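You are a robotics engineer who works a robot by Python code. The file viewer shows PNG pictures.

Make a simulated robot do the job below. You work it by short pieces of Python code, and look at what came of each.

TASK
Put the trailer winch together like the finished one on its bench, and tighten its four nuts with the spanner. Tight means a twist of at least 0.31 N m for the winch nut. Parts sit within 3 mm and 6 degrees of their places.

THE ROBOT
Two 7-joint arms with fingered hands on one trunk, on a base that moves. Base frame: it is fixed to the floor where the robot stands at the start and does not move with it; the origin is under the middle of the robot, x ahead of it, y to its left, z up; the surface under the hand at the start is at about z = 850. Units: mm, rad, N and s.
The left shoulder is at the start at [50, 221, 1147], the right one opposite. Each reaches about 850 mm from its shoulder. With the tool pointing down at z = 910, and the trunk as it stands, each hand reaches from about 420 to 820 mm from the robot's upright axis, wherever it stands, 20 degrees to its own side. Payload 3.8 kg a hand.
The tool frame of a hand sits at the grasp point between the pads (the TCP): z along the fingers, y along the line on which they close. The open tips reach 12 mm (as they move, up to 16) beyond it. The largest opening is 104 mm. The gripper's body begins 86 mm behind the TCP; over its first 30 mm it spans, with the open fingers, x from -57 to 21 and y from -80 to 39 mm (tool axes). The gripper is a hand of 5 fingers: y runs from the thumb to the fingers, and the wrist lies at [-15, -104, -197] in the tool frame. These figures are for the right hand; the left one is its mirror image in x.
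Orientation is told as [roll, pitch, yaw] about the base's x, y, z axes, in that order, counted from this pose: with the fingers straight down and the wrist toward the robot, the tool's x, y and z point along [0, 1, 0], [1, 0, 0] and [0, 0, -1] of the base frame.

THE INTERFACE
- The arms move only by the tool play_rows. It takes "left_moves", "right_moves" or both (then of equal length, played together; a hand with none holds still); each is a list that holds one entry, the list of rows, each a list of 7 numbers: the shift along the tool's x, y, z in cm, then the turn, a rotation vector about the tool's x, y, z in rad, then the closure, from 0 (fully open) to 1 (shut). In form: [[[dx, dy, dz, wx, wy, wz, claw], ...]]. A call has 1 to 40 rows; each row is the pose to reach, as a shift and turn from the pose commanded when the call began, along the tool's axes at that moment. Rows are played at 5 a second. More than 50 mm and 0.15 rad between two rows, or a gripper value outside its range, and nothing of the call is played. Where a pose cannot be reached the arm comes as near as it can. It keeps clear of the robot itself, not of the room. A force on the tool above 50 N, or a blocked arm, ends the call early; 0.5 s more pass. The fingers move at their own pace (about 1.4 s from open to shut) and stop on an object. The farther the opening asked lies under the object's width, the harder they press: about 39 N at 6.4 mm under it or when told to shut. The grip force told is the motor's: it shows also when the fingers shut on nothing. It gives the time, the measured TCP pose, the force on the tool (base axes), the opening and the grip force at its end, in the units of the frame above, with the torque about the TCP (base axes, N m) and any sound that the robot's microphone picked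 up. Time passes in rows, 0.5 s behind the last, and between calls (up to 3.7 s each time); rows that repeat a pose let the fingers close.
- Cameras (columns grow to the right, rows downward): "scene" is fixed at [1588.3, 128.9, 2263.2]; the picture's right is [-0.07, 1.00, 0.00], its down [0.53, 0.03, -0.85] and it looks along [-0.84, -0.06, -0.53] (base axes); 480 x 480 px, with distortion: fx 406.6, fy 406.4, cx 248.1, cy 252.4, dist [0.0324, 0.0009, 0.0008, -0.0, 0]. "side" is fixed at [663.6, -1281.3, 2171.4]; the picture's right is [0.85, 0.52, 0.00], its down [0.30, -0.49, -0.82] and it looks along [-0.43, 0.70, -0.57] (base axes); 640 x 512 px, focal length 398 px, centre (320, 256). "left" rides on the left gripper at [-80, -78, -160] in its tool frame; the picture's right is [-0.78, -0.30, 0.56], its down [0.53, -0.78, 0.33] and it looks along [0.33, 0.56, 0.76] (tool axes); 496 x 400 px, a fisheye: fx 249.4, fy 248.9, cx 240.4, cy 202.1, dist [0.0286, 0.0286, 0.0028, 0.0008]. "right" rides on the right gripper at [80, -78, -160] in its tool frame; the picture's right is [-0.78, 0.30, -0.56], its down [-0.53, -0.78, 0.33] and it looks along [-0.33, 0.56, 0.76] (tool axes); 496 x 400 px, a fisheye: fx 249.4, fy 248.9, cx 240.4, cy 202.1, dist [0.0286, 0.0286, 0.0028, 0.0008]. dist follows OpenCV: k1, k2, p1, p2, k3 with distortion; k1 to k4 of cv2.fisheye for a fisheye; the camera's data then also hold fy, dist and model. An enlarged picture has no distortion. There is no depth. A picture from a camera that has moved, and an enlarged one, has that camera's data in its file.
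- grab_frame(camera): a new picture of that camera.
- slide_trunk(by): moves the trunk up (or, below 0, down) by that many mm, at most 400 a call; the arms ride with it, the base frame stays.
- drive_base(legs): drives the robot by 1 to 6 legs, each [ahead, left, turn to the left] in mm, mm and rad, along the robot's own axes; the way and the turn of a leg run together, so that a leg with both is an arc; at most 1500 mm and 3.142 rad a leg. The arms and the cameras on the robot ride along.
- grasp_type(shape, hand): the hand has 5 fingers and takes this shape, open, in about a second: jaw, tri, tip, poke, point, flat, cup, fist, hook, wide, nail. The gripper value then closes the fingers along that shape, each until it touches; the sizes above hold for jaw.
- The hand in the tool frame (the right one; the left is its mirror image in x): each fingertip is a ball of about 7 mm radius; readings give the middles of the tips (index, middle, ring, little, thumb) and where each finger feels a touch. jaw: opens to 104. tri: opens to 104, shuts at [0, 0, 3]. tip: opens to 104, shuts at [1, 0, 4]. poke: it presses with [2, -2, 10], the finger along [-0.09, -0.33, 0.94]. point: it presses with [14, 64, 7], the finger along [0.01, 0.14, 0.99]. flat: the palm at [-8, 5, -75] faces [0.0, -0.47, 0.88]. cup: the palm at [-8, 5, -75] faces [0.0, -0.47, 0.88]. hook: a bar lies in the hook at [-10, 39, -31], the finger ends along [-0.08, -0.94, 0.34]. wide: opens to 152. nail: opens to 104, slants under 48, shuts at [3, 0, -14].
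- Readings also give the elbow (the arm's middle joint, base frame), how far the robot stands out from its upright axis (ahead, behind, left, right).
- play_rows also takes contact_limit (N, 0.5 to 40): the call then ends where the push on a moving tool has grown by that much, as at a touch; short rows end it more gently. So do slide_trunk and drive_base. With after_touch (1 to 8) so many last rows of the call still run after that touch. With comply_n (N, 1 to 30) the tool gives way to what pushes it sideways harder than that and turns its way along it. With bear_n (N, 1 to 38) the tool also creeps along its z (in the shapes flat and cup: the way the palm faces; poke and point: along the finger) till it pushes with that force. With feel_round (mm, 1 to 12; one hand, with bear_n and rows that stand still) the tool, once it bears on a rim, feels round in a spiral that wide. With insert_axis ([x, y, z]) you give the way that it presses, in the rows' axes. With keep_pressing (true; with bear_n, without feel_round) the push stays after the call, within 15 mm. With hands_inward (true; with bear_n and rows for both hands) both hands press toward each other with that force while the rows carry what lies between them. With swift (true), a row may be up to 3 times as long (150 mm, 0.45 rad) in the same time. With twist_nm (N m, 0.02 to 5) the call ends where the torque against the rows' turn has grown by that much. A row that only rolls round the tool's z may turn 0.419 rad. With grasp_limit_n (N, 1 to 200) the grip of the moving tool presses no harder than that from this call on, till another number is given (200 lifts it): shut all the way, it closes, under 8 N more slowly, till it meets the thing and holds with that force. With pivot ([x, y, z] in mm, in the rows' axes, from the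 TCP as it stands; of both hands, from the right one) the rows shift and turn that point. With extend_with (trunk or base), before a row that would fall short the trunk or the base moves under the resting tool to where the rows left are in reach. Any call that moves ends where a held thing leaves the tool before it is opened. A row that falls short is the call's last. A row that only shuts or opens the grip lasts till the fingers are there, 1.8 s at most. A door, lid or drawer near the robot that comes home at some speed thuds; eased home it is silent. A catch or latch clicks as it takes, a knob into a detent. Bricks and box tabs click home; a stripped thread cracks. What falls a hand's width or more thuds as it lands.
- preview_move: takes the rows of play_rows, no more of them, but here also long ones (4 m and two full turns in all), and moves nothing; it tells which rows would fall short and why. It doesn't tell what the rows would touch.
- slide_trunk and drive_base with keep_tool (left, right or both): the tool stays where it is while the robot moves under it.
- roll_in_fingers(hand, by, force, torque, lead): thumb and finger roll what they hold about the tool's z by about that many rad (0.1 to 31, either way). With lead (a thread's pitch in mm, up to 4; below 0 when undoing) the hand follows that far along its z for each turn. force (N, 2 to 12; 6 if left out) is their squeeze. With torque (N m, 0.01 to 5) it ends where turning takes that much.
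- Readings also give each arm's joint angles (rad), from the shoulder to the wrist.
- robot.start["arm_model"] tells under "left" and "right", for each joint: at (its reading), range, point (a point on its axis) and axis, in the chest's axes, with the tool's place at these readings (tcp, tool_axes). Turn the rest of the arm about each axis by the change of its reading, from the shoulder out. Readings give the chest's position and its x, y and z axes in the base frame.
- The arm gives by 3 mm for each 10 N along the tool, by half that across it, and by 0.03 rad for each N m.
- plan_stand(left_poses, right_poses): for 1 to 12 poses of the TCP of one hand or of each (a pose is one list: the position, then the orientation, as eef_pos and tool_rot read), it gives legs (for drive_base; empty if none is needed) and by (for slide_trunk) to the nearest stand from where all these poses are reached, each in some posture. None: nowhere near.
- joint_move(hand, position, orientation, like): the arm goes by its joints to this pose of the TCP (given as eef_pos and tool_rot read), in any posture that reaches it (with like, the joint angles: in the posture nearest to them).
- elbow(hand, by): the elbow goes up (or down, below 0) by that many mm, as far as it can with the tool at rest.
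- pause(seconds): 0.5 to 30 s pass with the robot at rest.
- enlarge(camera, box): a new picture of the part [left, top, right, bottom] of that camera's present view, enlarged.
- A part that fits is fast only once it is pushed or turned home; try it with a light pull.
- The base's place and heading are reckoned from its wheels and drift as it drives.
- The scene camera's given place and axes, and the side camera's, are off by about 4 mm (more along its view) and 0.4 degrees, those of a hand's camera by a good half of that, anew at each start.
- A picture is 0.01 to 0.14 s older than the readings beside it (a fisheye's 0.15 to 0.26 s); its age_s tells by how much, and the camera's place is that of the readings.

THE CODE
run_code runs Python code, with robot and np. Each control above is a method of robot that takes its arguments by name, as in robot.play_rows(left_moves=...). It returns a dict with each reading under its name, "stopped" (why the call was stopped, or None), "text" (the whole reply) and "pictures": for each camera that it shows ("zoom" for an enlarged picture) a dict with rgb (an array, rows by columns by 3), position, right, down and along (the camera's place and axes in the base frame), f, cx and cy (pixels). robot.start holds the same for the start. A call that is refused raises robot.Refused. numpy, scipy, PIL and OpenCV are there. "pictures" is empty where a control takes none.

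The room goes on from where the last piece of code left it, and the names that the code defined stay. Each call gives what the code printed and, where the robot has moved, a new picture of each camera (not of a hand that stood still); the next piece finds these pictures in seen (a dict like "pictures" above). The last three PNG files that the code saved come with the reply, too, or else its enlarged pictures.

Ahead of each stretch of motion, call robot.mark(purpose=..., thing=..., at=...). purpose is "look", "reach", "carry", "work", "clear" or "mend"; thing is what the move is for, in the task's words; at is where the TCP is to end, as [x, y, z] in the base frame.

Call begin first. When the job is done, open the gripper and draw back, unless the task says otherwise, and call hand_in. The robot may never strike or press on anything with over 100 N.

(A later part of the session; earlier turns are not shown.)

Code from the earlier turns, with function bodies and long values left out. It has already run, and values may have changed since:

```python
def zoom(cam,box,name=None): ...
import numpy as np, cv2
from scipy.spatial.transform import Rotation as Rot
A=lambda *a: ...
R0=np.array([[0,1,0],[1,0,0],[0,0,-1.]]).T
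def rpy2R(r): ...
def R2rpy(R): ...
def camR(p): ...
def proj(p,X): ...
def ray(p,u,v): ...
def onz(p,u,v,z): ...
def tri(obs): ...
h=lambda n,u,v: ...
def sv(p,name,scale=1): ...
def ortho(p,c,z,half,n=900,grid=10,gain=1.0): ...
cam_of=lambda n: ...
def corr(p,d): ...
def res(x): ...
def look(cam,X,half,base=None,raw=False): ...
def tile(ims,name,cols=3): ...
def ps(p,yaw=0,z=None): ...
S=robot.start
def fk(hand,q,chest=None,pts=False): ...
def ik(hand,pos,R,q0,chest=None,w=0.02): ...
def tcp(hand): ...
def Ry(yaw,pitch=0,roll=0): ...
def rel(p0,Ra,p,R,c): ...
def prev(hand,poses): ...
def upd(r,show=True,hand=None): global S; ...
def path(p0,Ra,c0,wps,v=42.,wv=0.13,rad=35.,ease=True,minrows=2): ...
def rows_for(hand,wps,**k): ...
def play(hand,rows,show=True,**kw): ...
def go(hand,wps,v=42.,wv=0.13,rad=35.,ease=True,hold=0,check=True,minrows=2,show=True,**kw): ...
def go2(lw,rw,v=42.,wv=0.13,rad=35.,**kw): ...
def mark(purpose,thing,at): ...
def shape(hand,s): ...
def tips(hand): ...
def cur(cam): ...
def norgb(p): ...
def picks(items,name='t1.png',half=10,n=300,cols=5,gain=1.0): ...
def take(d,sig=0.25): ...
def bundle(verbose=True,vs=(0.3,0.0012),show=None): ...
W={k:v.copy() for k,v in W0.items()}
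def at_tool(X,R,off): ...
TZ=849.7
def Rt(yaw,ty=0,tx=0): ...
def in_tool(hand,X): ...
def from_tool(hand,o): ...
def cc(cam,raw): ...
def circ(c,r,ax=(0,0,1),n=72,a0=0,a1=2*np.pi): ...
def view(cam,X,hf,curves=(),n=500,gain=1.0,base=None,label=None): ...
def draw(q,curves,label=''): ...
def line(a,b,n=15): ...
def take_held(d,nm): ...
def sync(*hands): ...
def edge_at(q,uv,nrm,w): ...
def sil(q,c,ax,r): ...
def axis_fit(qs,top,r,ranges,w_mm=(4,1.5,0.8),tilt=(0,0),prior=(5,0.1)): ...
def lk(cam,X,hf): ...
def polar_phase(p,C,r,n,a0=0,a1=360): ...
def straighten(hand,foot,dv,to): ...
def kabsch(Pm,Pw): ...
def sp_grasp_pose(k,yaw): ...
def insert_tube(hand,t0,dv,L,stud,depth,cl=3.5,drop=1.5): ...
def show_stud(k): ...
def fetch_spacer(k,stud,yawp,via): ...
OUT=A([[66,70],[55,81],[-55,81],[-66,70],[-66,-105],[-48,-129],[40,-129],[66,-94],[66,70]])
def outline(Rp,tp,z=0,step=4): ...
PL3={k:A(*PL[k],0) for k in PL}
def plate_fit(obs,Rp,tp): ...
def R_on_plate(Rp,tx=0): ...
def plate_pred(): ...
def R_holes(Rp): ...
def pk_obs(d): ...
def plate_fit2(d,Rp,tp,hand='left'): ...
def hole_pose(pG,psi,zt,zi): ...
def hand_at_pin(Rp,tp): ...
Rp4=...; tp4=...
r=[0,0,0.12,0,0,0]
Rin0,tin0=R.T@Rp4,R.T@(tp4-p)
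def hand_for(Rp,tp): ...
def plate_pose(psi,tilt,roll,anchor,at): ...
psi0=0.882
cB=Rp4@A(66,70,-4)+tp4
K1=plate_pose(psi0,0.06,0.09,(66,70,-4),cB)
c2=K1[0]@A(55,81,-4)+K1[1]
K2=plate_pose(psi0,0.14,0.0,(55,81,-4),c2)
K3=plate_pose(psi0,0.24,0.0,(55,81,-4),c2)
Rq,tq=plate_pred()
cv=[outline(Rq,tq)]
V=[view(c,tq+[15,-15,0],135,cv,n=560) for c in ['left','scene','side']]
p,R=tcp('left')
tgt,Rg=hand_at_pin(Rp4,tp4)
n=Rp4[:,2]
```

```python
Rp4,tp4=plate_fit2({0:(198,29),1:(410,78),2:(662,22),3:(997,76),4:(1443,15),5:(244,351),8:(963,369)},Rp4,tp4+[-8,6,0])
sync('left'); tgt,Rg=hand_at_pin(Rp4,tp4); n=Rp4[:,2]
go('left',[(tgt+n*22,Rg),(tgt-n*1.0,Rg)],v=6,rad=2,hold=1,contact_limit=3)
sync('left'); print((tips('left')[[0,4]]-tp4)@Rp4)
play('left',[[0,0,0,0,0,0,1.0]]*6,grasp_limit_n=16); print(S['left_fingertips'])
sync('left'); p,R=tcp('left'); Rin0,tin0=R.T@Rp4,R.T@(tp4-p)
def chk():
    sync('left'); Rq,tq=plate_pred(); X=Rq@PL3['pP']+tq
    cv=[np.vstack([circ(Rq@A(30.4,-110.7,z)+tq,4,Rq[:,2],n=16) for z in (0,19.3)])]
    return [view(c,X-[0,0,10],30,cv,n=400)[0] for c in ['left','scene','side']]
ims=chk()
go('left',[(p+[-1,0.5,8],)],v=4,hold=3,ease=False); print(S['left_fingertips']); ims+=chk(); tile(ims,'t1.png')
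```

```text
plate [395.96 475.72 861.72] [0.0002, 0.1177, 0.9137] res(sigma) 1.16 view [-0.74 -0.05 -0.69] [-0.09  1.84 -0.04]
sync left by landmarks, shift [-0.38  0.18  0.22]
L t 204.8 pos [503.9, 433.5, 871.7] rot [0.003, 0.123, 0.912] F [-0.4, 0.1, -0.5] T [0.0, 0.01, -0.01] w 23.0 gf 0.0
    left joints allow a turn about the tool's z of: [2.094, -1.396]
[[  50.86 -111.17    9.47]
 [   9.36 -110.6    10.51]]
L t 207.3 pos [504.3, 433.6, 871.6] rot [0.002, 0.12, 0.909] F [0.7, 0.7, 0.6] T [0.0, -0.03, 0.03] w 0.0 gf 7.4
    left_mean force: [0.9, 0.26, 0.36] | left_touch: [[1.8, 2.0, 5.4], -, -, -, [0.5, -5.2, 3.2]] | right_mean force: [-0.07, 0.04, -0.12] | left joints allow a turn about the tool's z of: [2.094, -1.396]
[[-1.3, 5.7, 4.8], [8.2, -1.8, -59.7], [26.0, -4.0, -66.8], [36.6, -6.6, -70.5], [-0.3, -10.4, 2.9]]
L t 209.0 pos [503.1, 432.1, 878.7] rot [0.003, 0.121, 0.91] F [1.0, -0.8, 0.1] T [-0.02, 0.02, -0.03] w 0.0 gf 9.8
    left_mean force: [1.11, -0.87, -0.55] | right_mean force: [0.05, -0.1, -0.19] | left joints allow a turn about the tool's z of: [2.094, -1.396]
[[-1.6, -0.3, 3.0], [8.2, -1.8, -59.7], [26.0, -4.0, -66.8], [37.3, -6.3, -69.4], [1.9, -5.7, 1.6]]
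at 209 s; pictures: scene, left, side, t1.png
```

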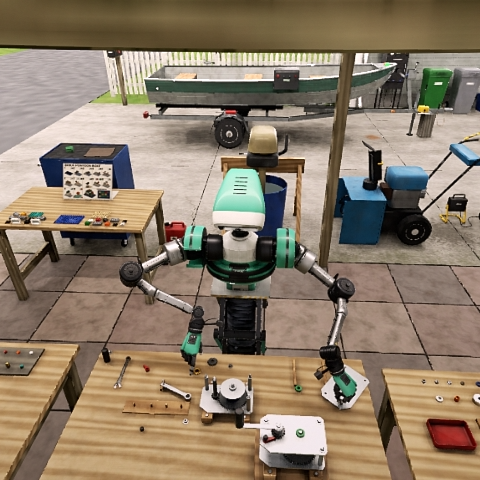

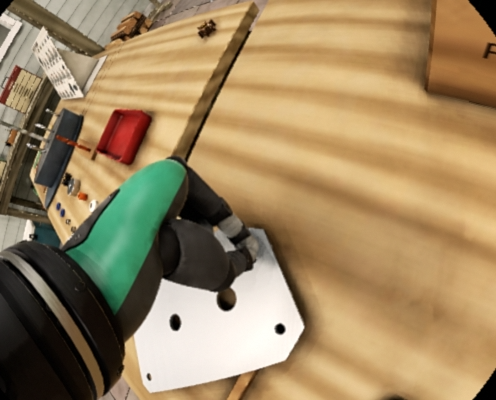

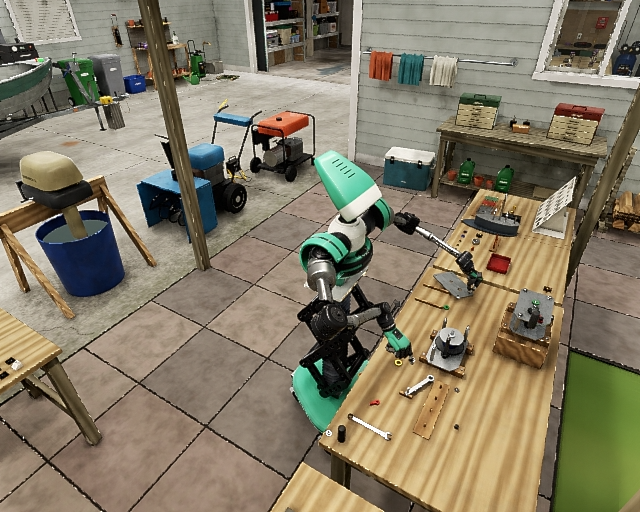

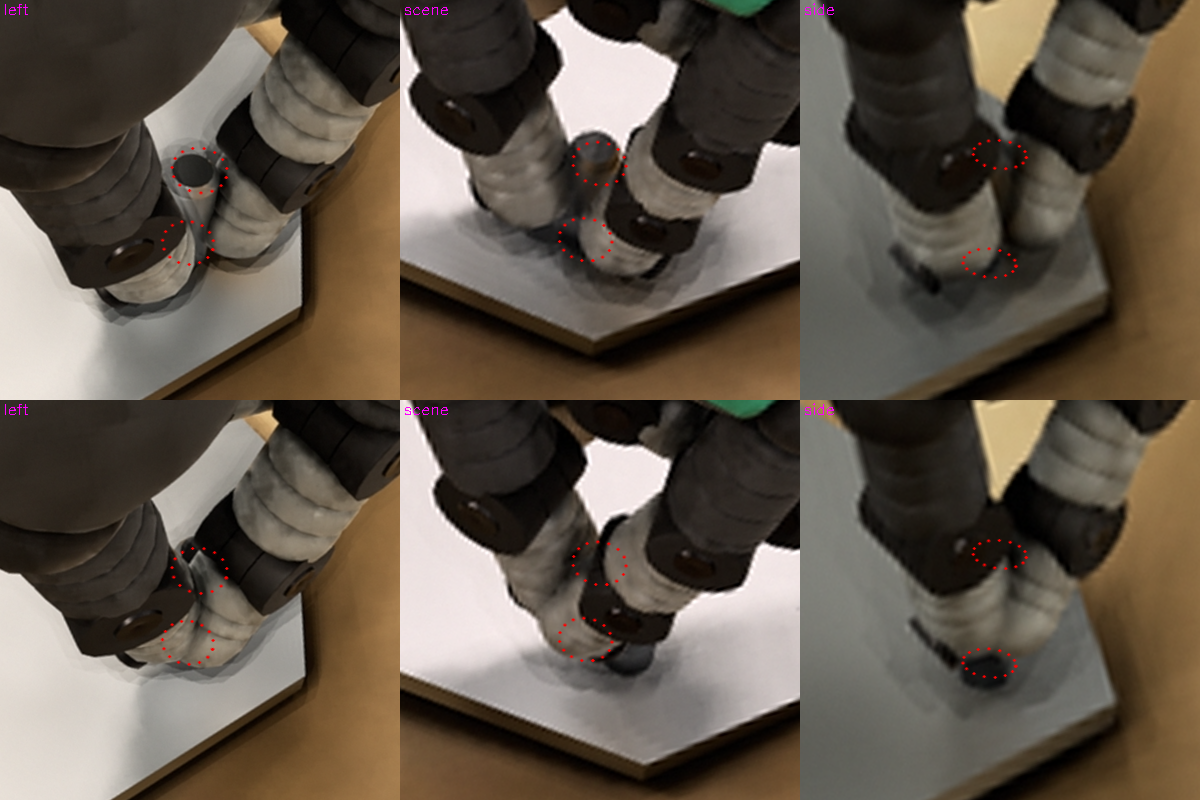

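```python
p,R=tcp('left'); yw=0.914; c=0.505
p0_,R0_=hole_pose(tp4,yw,8.8,8.8)
mark('mend','cover plate',p0_)
go('left',[(p+[0,0,14],R,0.85),(p+[-10,0,34],Ry(0.6),0.6),(p0_+[0,0,45],R0_,c),(p0_+[0,0,18],R0_,c)],v=25,rad=12,hold=3); sync('left')
for k in PL3: W['q'+k]=Rp4@PL3[k]+tp4
picks([('left','qpC',16),('left','qpB',16),('left','qpA',16),('scene','qpY',18),('scene','qpC',16),('scene','qpP',16),('side','qpY',18),('side','qpG',18),('side','qpC',16),('side','qpA',16)],'t2.png')
print(S['left_fingertips'])
```

```text
L t 213.0 pos [423.7, 454.6, 880.7] rot [0.0, -0.011, -0.654] F [0.6, -0.4, 0.2] T [-0.03, 0.03, 0.01] w 49.8 gf 0.1
    left_mean force: [-0.02, 0.22, -0.12] | right_mean force: [-0.18, 0.3, 0.13] | left joints allow a turn about the tool's z of: [2.269, -0.175]
[[-0.3, 32.3, 4.1], [8.4, -3.3, -47.3], [24.9, -6.8, -55.7], [36.4, -8.0, -62.0], [-0.4, -34.0, 2.5]]
at 213 s; pictures: scene, left, side, t2.png
```

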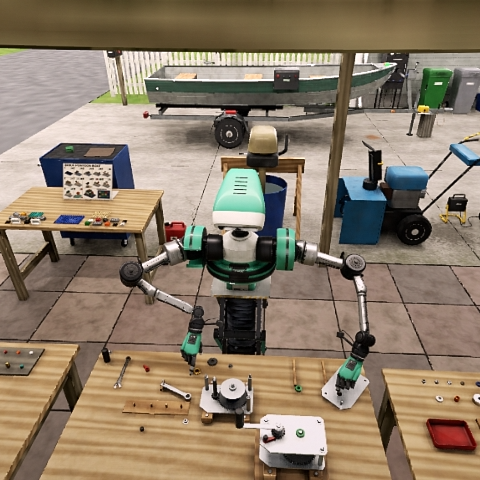

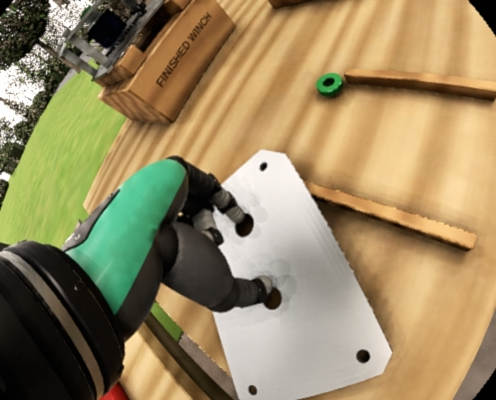

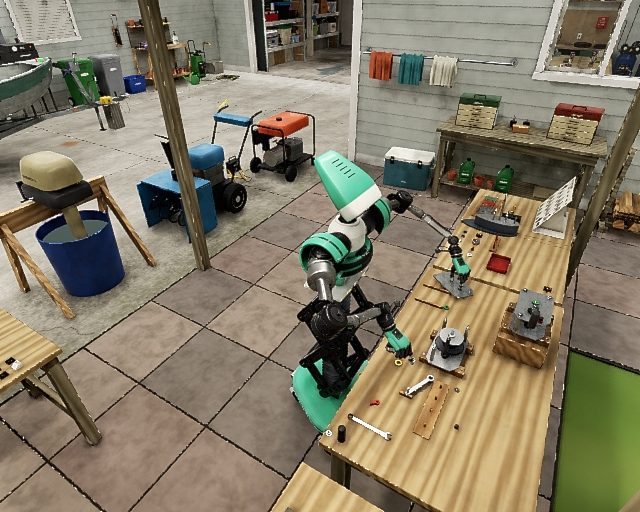

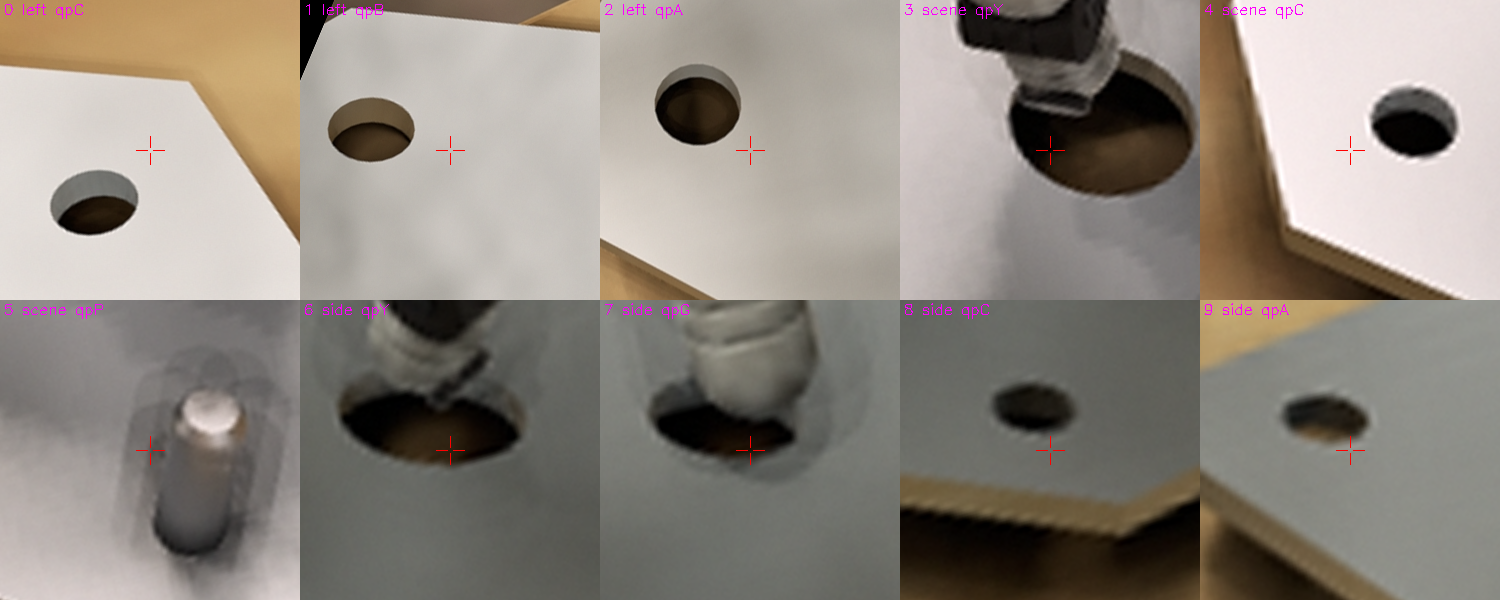

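```python
Rp4,tp4=plate_fit2({0:(94,202),1:(371,129),2:(698,104),3:(1102,123),4:(1414,122),5:(211,410),6:(432,418),8:(1033,407),9:(1325,417)},Rp4,tp4+[-4,6,0])
sync('left'); yw=Rot.from_matrix(Rp4).as_euler('xyz')[2]
p0_,R0_=hole_pose(tp4,yw,8.8,8.8); p,R=tcp('left')
Q=path(p,R,c,[(p0_+[0,0,15],R0_,c)],v=5,ease=False)+[(p0_+[0,0,13],R0_,c)]+path(p0_+[0,0,13],R0_,c,[(p0_+[0,0,-3],R0_,c)],v=2.5,ease=False)
play('left',[rel(p,R,*q) for q in Q],contact_limit=3)
sync('left'); print((tips('left')[[0,4]]-tp4)@Rp4,tips('left')[[0,4],2]-TZ)
assert tips('left')[[0,4],2].max()-TZ<10.5
p,R=tcp('left'); pa,_=hole_pose(tp4,yw,8.8,8.8); dz=p[2]-pa[2]-0.3
def drag_wp(f_,g_,zi):
    pG=tp4[:2]+(A(361,432)-tp4[:2])*f_; a,b=hole_pose(pG,yw*(1-g_)-0.03*g_,8.8,zi); return (a+[0,0,dz],b)
go('left',[drag_wp(0.35,0.25,8.8)],v=5,wv=0.05,contact_limit=14); print(S['left_fingertips'])
V=[view(c_,[385,440,862],140,[],n=560) for c_ in ['left','scene','side']]
tile([v[0] for v in V],'t2.png',4)
```

```text
plate [392.1  482.43 861.38] [0.0012, 0.1152, 0.9257] res(sigma) 1.45 view [-0.48 -0.3   0.09] [-2.71  0.74 -0.74]
sync left by landmarks, shift [ 0.99 -0.33  0.08]
L t 215.7 pos [419.7, 460.6, 862.4] rot [0.0, -0.021, -0.646] F [0.5, 0.7, 0.6] T [0.01, 0.03, 0.03] w 49.9 gf 0.0
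STOPPED: stopped in row 10 (left hand): the force on the tool changed by as much as was asked; the commanded pose now lies on the row's line, as far along as the tool got
    left_touch: [-, -, -, -, [-5.4, -36.7, 8.5]] | left joints allow a turn about the tool's z of: [2.094, -0.175] | stopped in row 10 (left hand): the force on the tool changed by as much as was asked; the commanded pose now lies on the row's line, as far along as the tool got
[[ -0.08 -67.55  -2.15]
 [ -0.14  -1.23  -2.04]] [9.47 9.66]
L t 217.4 pos [415.0, 456.8, 864.0] rot [0.017, -0.015, -0.757] F [4.3, 5.5, -2.2] T [0.04, 0.0, 0.22] w 52.2 gf 0.0
STOPPED: stopped in row 6 (left hand): the force on the tool changed by as much as was asked; the commanded pose now lies on the row's line, as far along as the tool got
    left_touch: [[-5.2, 33.9, 2.7], -, -, -, -] | left joints allow a turn about the tool's z of: [2.094, -0.349] | stopped in row 6 (left hand): the force on the tool changed by as much as was asked; the commanded pose now lies on the row's line, as far along as the tool got
[[0.7, 34.5, 5.2], [8.4, -3.3, -47.3], [24.9, -6.8, -55.7], [36.4, -8.0, -62.0], [-0.4, -34.0, 2.5]]
at 217 s; pictures: scene, left, side, t2.png
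```

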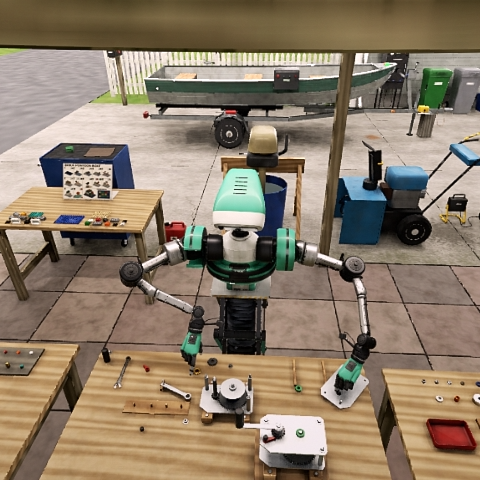

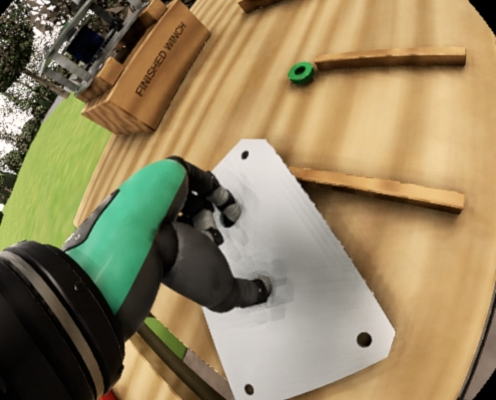

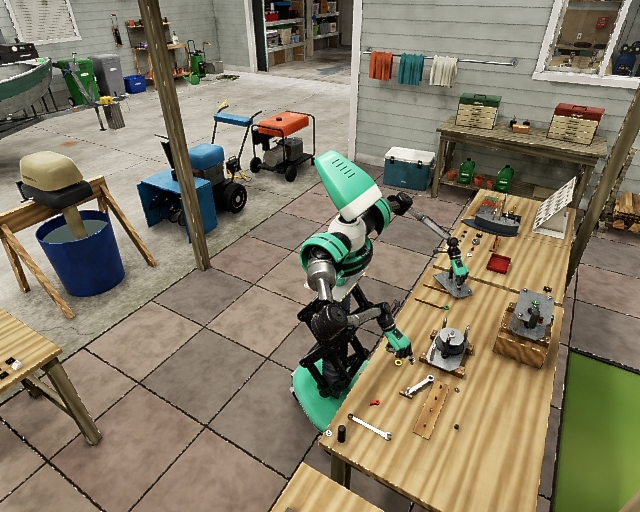

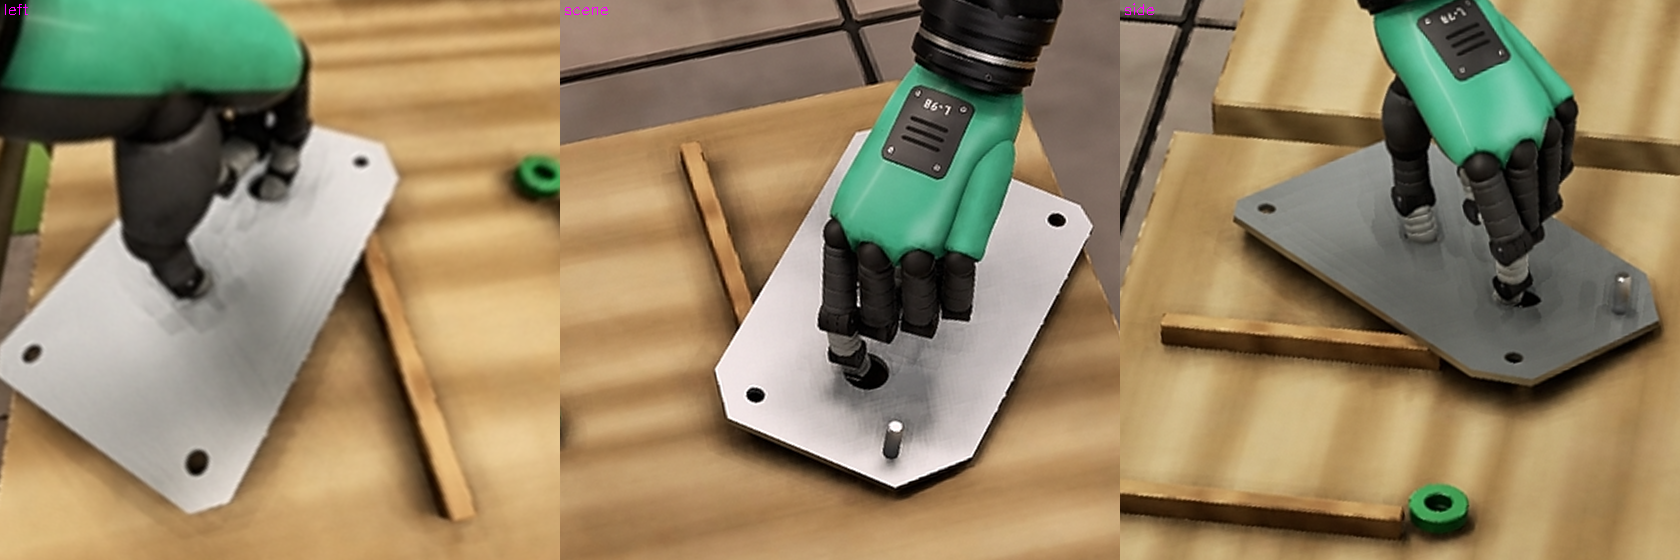

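```python
p,R=tcp('left')
Rq=Rot.from_euler('xyz',[0,0.115,0.87]).as_matrix(); tq=A(392,482,861.4)
def edge_pose(Rp,tp,zi=8.8):
    a=A(0,-70.7,0); u=a-A(-73,-84,0); u/=np.linalg.norm(u); X=Rp@(a-u*2.2)+tp; X[2]=TZ+zi; uw=Rp@u
    Rr=Rt(np.arctan2(uw[1],uw[0]),0,-0.015); return at_tool(X,Rr,[-0.3,37.2,4.1]),Rr
tgt,Rg=edge_pose(Rq,tq); c=1-60/104
mark('mend','cover plate',tgt)
go('left',[(p+[2,2,3],R),(p+[2,2,36],R),(tgt+[0,0,50],Rg,c),(tgt+[0,0,24],Rg,c)],v=25,rad=[2,12,12],hold=3); sync('left')
for k in PL3: W['q'+k]=Rq@PL3[k]+tq
picks([('left','qpC',16),('left','qpP',16),('left','qpA',16),('left','qpG',18),('scene','qpC',16),('scene','qpP',16),('scene','qpB',16),('side','qpP',16),('side','qpC',16),('side','qpA',16)],'t2.png')
print(S['left_fingertips'])
```

```text
L t 221.8 pos [424.2, 398.2, 886.6] rot [-0.001, -0.01, 1.047] F [0.0, 0.6, -0.5] T [0.0, -0.02, 0.02] w 60.8 gf 0.0
    left_mean force: [0.18, -0.22, -0.01] | right_mean force: [0.5, -0.02, 0.11] | left joints allow a turn about the tool's z of: [1.222, -1.571]
[[0.5, 36.0, 3.7], [8.4, -3.3, -47.3], [24.9, -6.8, -55.7], [36.4, -8.0, -62.0], [0.3, -38.0, 2.8]]
at 222 s; pictures: scene, left, side, t2.png
```

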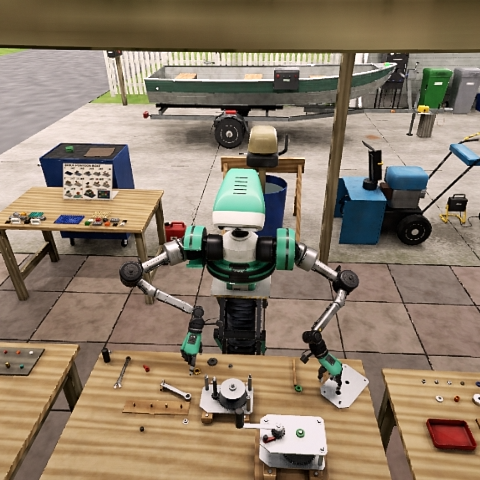

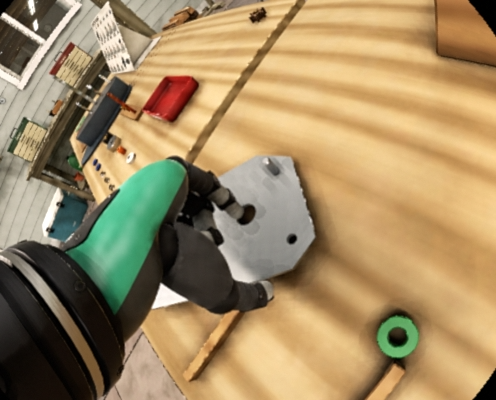

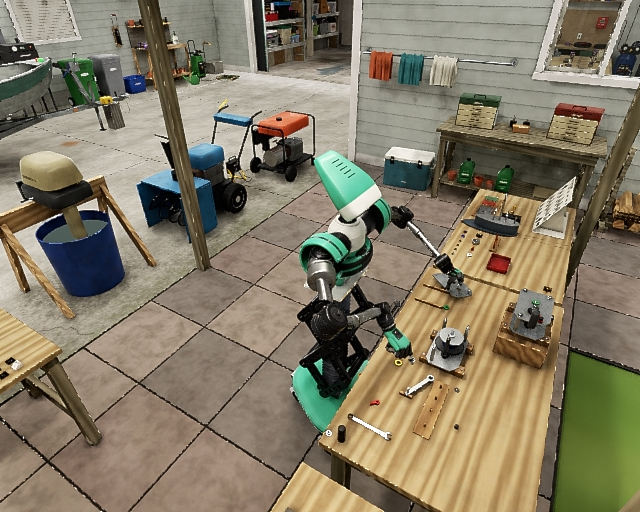

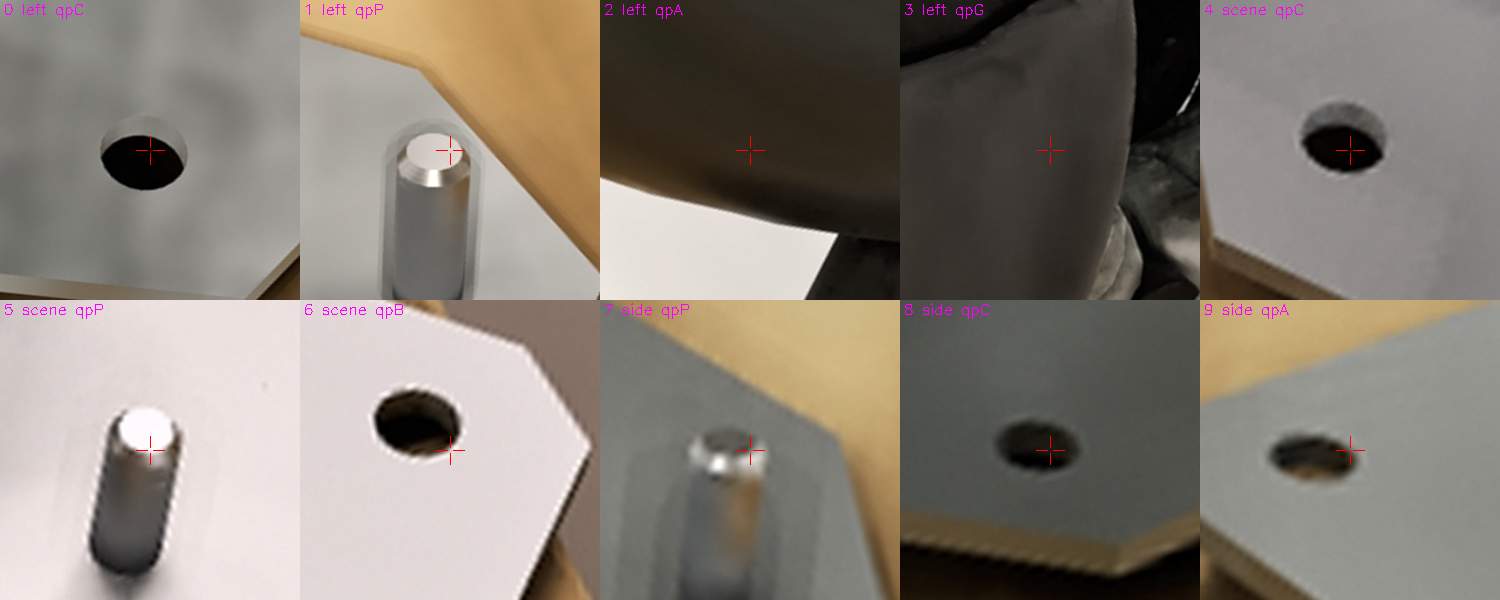

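```python
Rp4,tp4=plate_fit2({0:(144,153),1:(434,152),4:(1343,137),5:(146,428),6:(417,423),7:(727,440),8:(1037,446),9:(1314,458)},Rq,tq)
sync('left'); yw=Rot.from_matrix(Rp4).as_euler('xyz')[2]; print('batten corner',Rp4.T@(A(416,394,863.7)-tp4))
tgt,Rg=edge_pose(Rp4,tp4); p,R=tcp('left')
Q=path(p,R,c,[(tgt+[0,0,22],Rg,c)],v=5,ease=False)+path(tgt+[0,0,22],Rg,c,[(tgt+[0,0,-3],Rg,c)],v=3,ease=False)
play('left',[rel(p,R,*q) for q in Q],contact_limit=3)
sync('left'); print((tips('left')[[0,4]]-tp4)@Rp4,tips('left')[[0,4],2]-TZ)
assert tips('left')[[0,4],2].max()-TZ<11
play('left',[[0,0,0,0,0,0,1-42/104]]*4,grasp_limit_n=12); print(S['left_fingertips'])
sync('left'); p,R=tcp('left'); Rin0,tin0=R.T@Rp4,R.T@(tp4-p)
far=Rp4@A(66,-12,-4)+tp4; far[2]=TZ
K=plate_pose(yw,0,0.22,(66,-12,-4),far)
go('left',[hand_for(*K)],v=4,wv=0.03,hold=2); print(S['left_fingertips'])
sync('left'); Rq,tq=plate_pred(); cv=[outline(Rq,tq)]
V=[view(c_,tq+[15,-15,0],135,cv,n=560) for c_ in ['left','scene','side']]
tile([v[0] for v in V],'t2.png',4)
```

```text
plate [388.77 480.36 861.96] [-0.0018, 0.118, 0.8882] res(sigma) 0.53 view [-0.51  0.3  -0.52] [0.29 1.17 0.22]
sync left by landmarks, shift [-0.64  1.37  0.27]
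batten corner [-49.69 -75.6   -4.28]
L t 224.7 pos [424.6, 399.0, 863.4] rot [0.003, -0.016, 1.061] F [0.1, -0.3, 1.2] T [-0.02, 0.0, -0.02] w 61.0 gf 0.2
STOPPED: stopped in row 11 (left hand): the force on the tool changed by as much as was asked; the commanded pose now lies on the row's line, as far along as the tool got
    left_touch: [-, -, -, -, [-2.2, -42.0, 11.4]] | left joints allow a turn about the tool's z of: [1.222, -1.571] | stopped in row 11 (left hand): the force on the tool changed by as much as was asked; the commanded pose now lies on the row's line, as far along as the tool got
[[ -3.78 -72.12  -3.16]
 [-76.1  -85.04 -12.03]] [9.7  9.43]
L t 226.9 pos [424.8, 399.0, 863.1] rot [0.002, -0.012, 1.062] F [0.1, -0.3, 0.3] T [-0.12, 0.04, -0.05] w 47.6 gf 11.9
    left_mean force: [-0.05, -0.07, 0.79] | left_touch: [[-0.6, 29.2, 2.8], -, -, -, [-1.2, -28.5, 0.2]] | right_mean force: [-0.11, -0.1, -0.05] | left joints allow a turn about the tool's z of: [1.222, -1.571]
[[-0.1, 33.5, 4.3], [8.5, -2.9, -57.6], [23.9, -6.3, -64.0], [35.9, -6.3, -69.9], [0.2, -28.7, 3.3]]
L t 228.6 pos [426.8, 401.5, 870.5] rot [0.023, 0.083, 1.063] F [1.0, -0.2, -4.6] T [0.04, -0.01, -0.01] w 47.4 gf 12.4
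    left_mean force: [0.46, -0.32, -4.62] | left_touch: [[0.2, 28.2, 0.6], -, -, -, [-0.4, -26.6, -5.2]] | right_mean force: [0.53, 0.29, 0.31] | left joints allow a turn about the tool's z of: [1.047, -1.745]
[[-0.1, 31.8, 3.8], [8.8, -2.1, -58.8], [24.7, -5.4, -65.5], [37.4, -5.1, -70.6], [1.1, -28.2, 3.2]]
at 229 s; pictures: scene, left, side, t2.png
```

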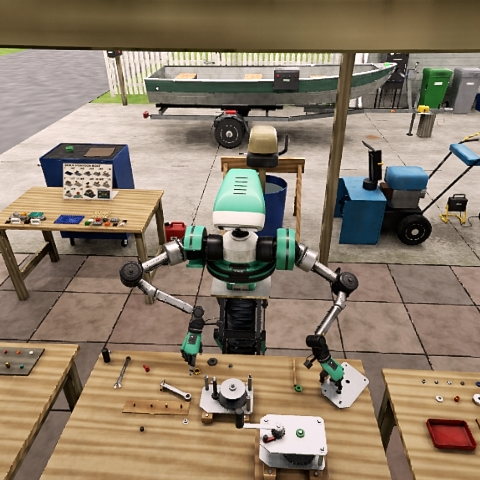

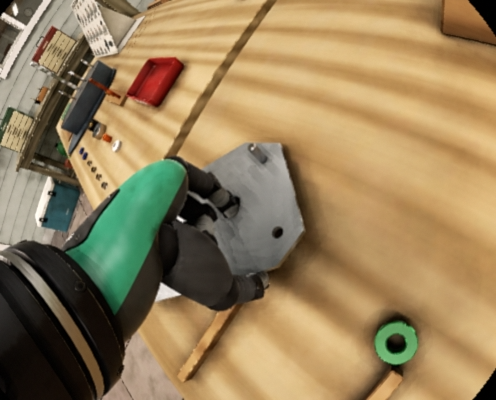

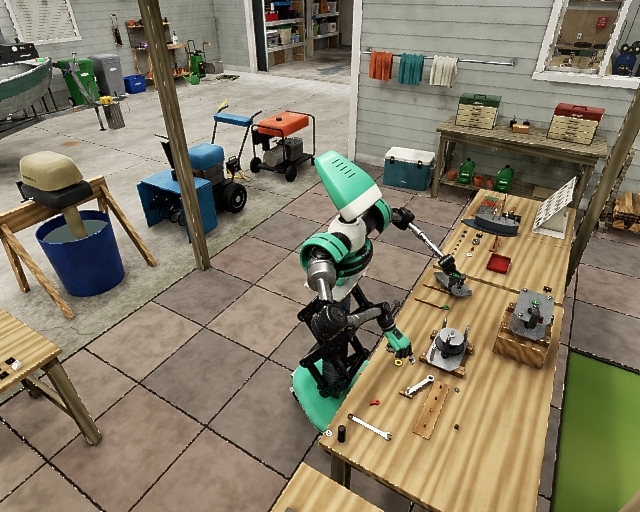

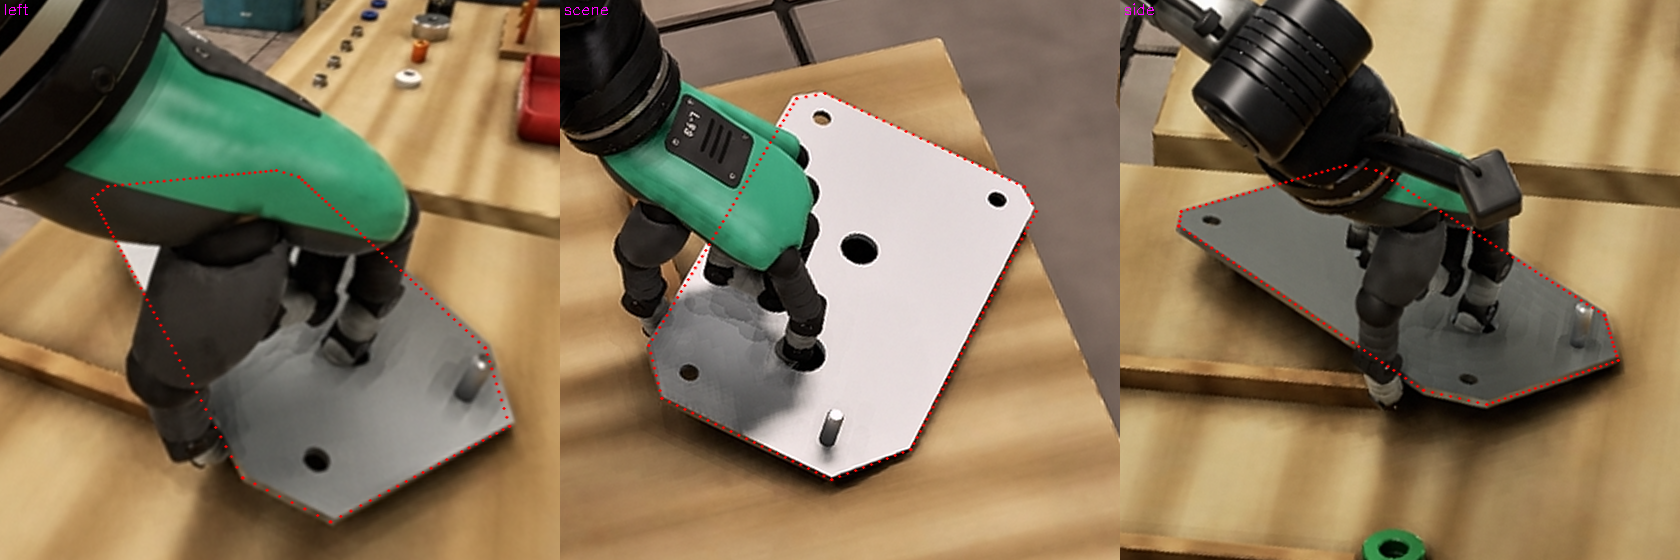

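```python
far1=A(454.5,421,TZ)
Ks=[plate_pose(yw,0,0.33,(66,-12,-4),far)]+[plate_pose(yw*(1-f_),0,0.40,(66,-12,-4),far+(far1-far)*f_) for f_ in (0.12,0.3,0.5,0.7,0.85,1.0)]
mark('mend','cover plate',hand_for(*Ks[-1])[0])
go('left',[hand_for(*K) for K in Ks],v=8,wv=0.06,rad=6,hold=2); print(S['left_fingertips'])
sync('left'); Rq,tq=plate_pred(); cv=[outline(Rq,tq)]
V=[view(c_,tq+[0,-20,0],135,cv,n=560) for c_ in ['left','scene','side']]
tile([v[0] for v in V],'t2.png',4)
```

```text
L t 233.5 pos [357.6, 353.9, 894.0] rot [0.055, 0.271, 0.182] F [-0.5, 1.4, -3.5] T [0.08, -0.11, 0.18] w 43.5 gf 11.3
    left_mean force: [-0.58, 1.1, -3.3] | left_touch: [[-2.2, 28.3, -2.1], -, -, -, [1.0, -26.0, -13.2]] | right_mean force: [-0.1, -0.01, -0.11] | left joints allow a turn about the tool's z of: [3.491, -2.269]
[[-0.5, 30.1, 2.7], [8.8, -2.1, -58.8], [24.7, -5.4, -65.5], [37.4, -5.1, -70.6], [0.5, -24.8, 2.1]]
at 234 s; pictures: scene, left, side, t2.png
```

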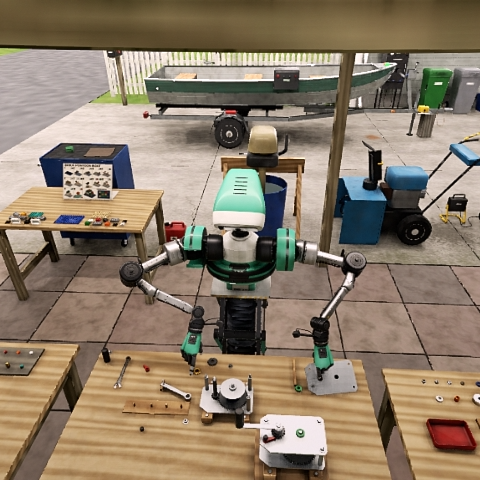

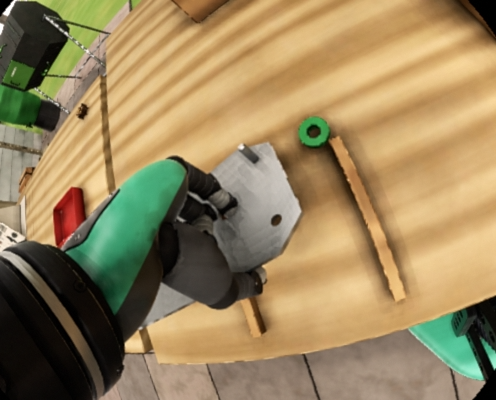

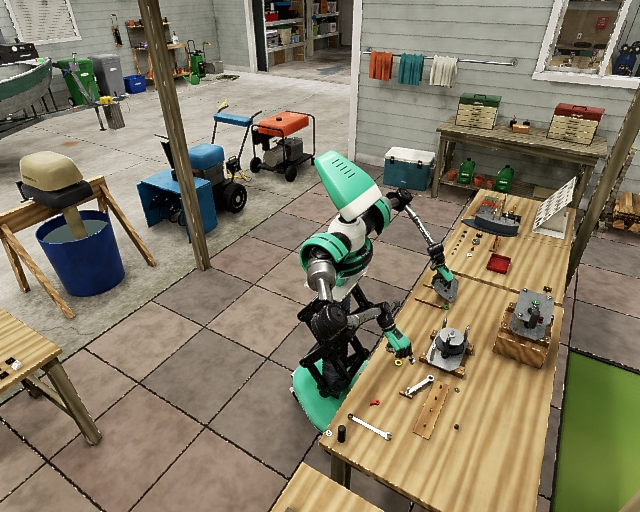

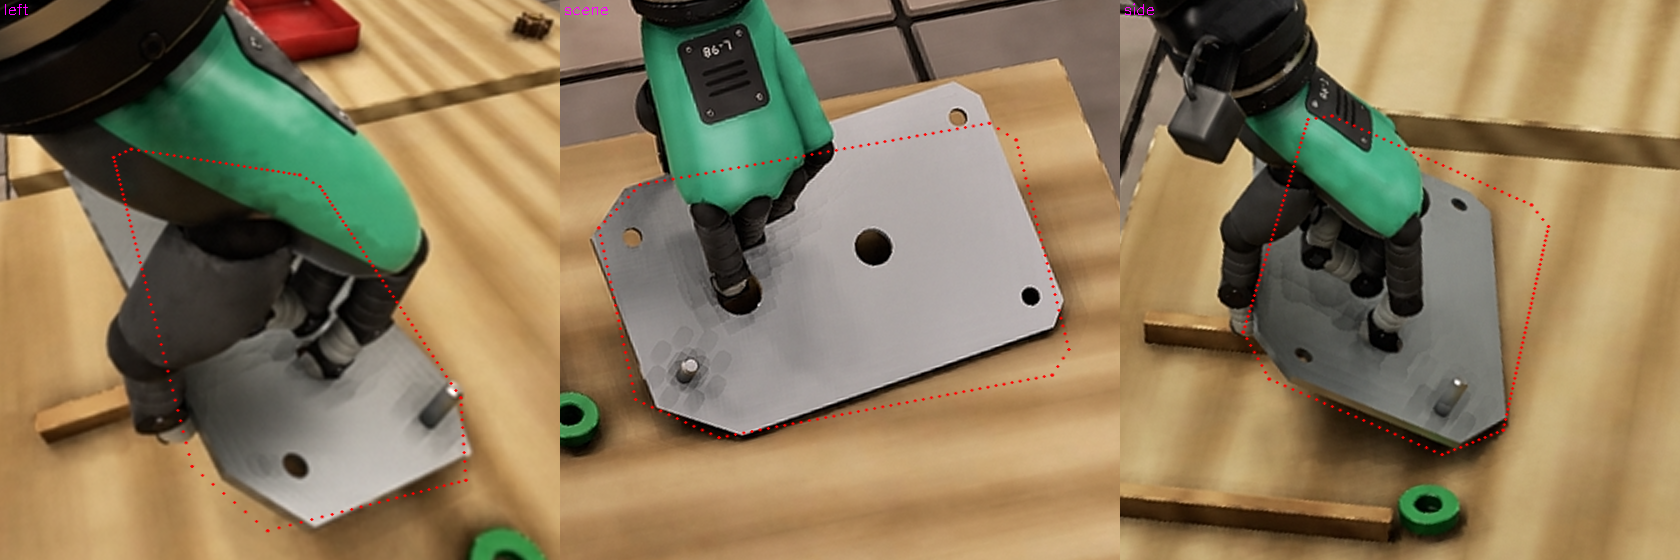

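```python
import inspect
print(type(V), [type(v) for v in (V.values() if isinstance(V,dict) else V)])
qs=[v[1] for v in (V.values() if isinstance(V,dict) else V)]
print([q['cam'] for q in qs])
Q={q['cam']:q for q in qs}
obs=[('pA',Q['scene'],398,117),('pB',Q['scene'],470,296),('pG',Q['scene'],313,246),('pC',Q['scene'],72,237),('pP',Q['scene'],129,366),
('pB',Q['side'],339,204),('pC',Q['side'],183,355),('pP',Q['side'],340,383),('pC',Q['left'],295,465),('pP',Q['left'],451,390)]
Rp,tp=plate_fit(obs,*plate_pred())
bat=[line([276,384,863.7],[416,384,863.7]),line([276,394,863.7],[416,394,863.7]),line([276,254.5,863.7],[416,254.5,863.7]),line([276,264.5,863.7],[416,264.5,863.7])]
ims=[]
for cam in ('left','scene','side'):
    im,q=view(cam,tp+Rp@A(0,-25,0),150,[outline(Rp,tp),np.vstack(bat),A([Rp@PL3[k]+tp for k in PL3])],n=620); ims.append(im)
tile(ims,'t1.png',3)
sv(cur('scene'),'t2.png',2); sv(cur('left'),'t3.png',2)
```

```text
<class 'list'> [<class 'tuple'>, <class 'tuple'>, <class 'tuple'>]
['left', 'scene', 'side']
plate [381.   433.13 884.93] [0.0073, 0.5074, 0.1845] res 0.87
at 234 s; pictures: t1.png, t2.png, t3.png
```

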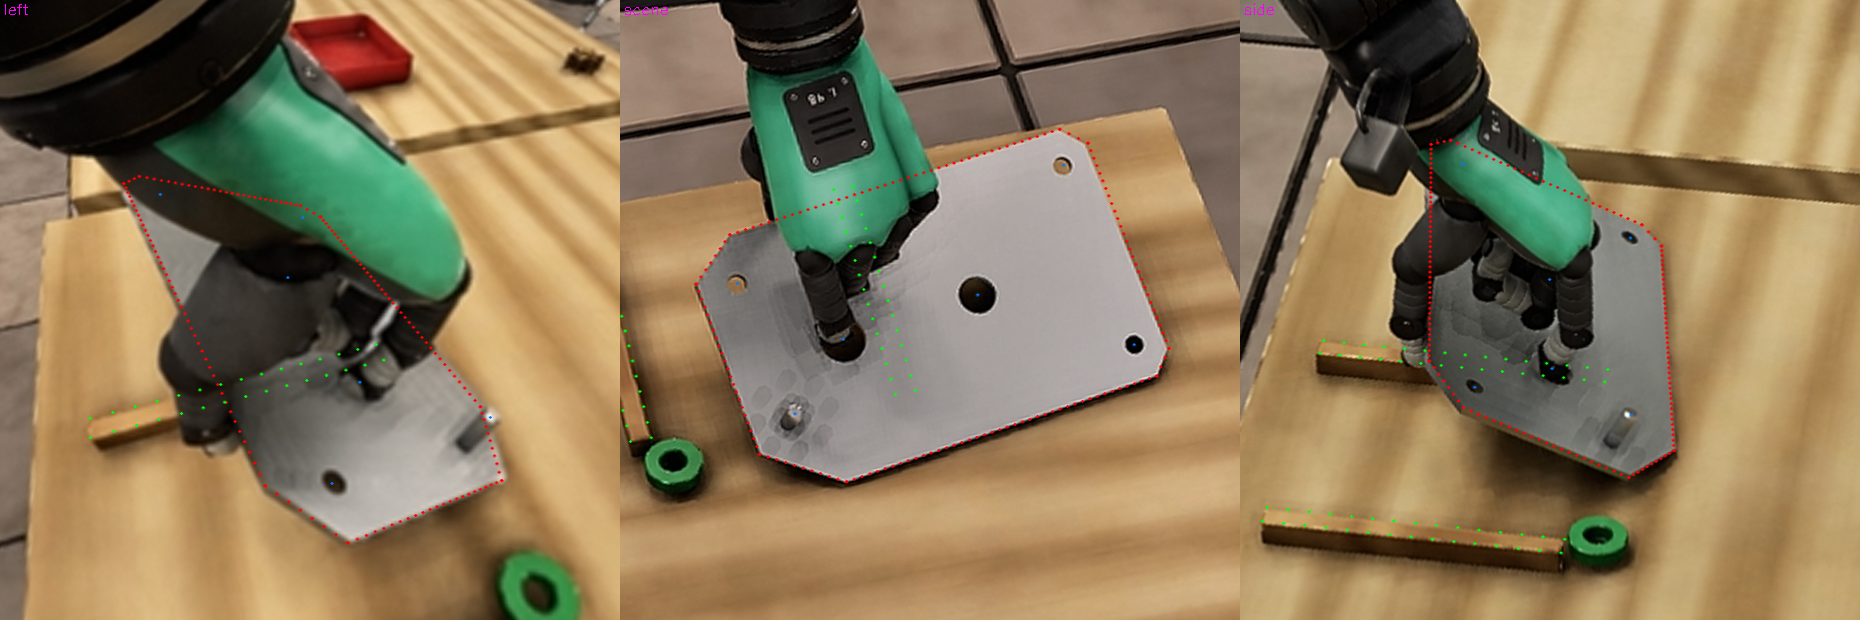

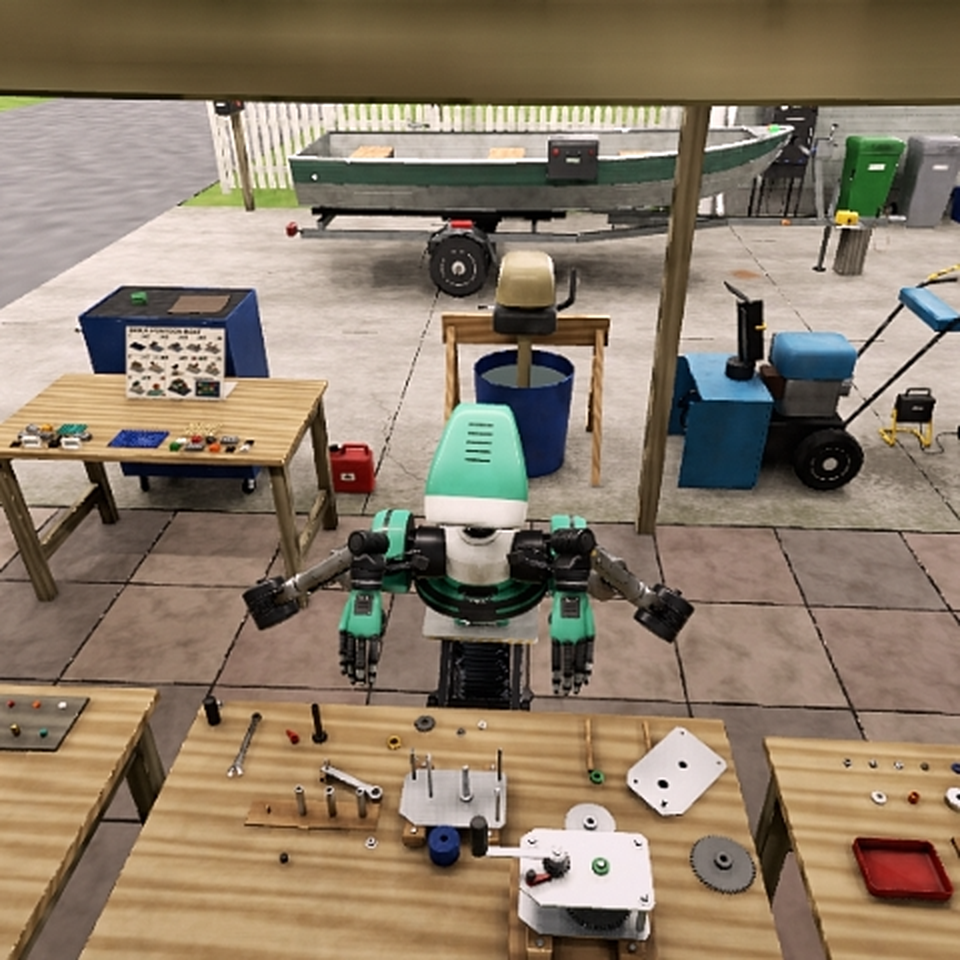

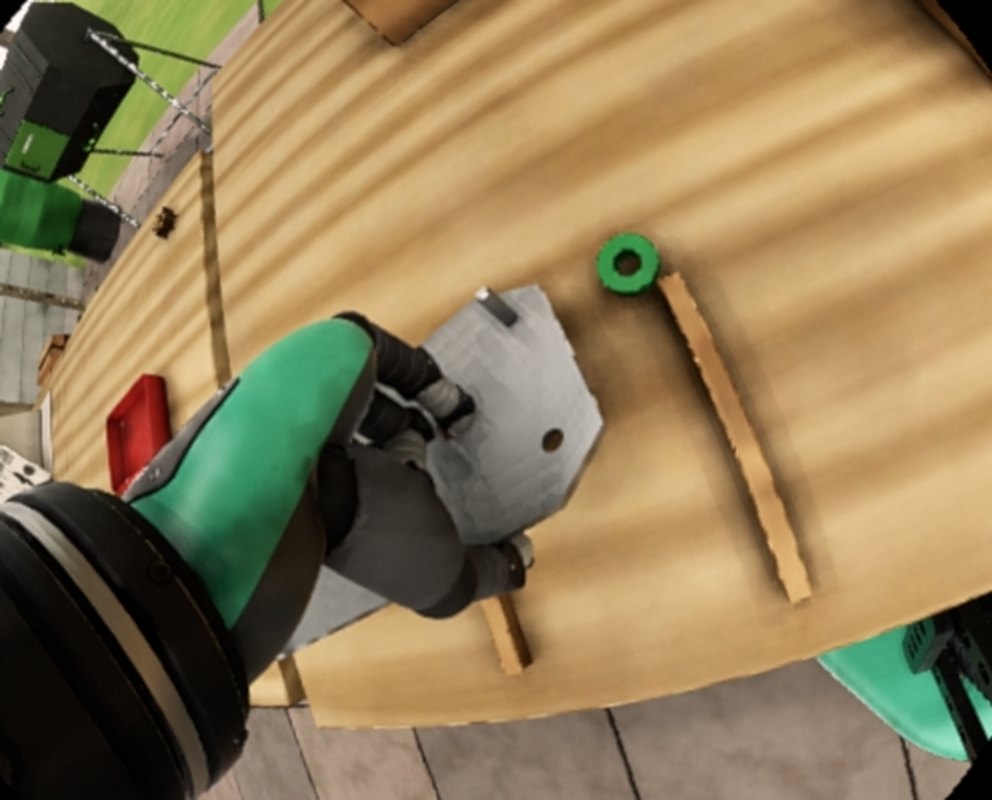

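```python
sync('left'); p,R=tcp('left'); print(p,S['left_tool_rot'])
Rin0=R.T@Rp; tin0=R.T@(tp-p)
print('tips in plate frame'); print((tips('left')-tp)@Rp)
print('touch', [(Rp.T@(R@A(t)+p-tp)) for t in S['left_touch'] if t is not None])
print('OUT',OUT)
print('batten corner in plate',Rp.T@(A(416,394,863.7)-tp),Rp.T@(A(416,384,863.7)-tp))
print('rel',Rot.from_matrix(Rp.T@R@R0.T).as_euler('xyz'))
print(W['gbush'])
ims=[]
for cam in ('left','side'):
    im,q=view(cam,tips('left')[4],45,[outline(Rp,tp),outline(Rp,tp,-4),tips('left')],n=620,gain=1.4); ims.append(im)
im,q=view('scene',tips('left')[0],45,[outline(Rp,tp),tips('left')],n=620,gain=1.4); ims.append(im)
tile(ims,'t1.png',3)
```

```text
[357.99 354.67 892.38] [0.0525, 0.2704, 0.1814]
tips in plate frame
[[ -6.08 -73.4   -6.52]
 [-51.89 -66.91  46.06]
 [-56.83 -51.33  52.51]
 [-57.85 -38.88  58.11]
 [-59.59 -72.36 -18.78]]
touch [array([ -8.94, -75.32,  -2.36]), array([-64.35, -72.56,  -4.18])]
OUT [[  66.   70.]
 [  55.   81.]
 [ -55.   81.]
 [ -66.   70.]
 [ -66. -105.]
 [ -48. -129.]
 [  40. -129.]
 [  66.  -94.]
 [  66.   70.]]
batten corner in plate [ 34.11 -44.92  -5.  ] [ 32.51 -54.76  -5.82]
rel [ 0.05 -0.24 -0.  ]
[430.55 272.63 861.36]
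at 234 s; pictures: t1.png
```

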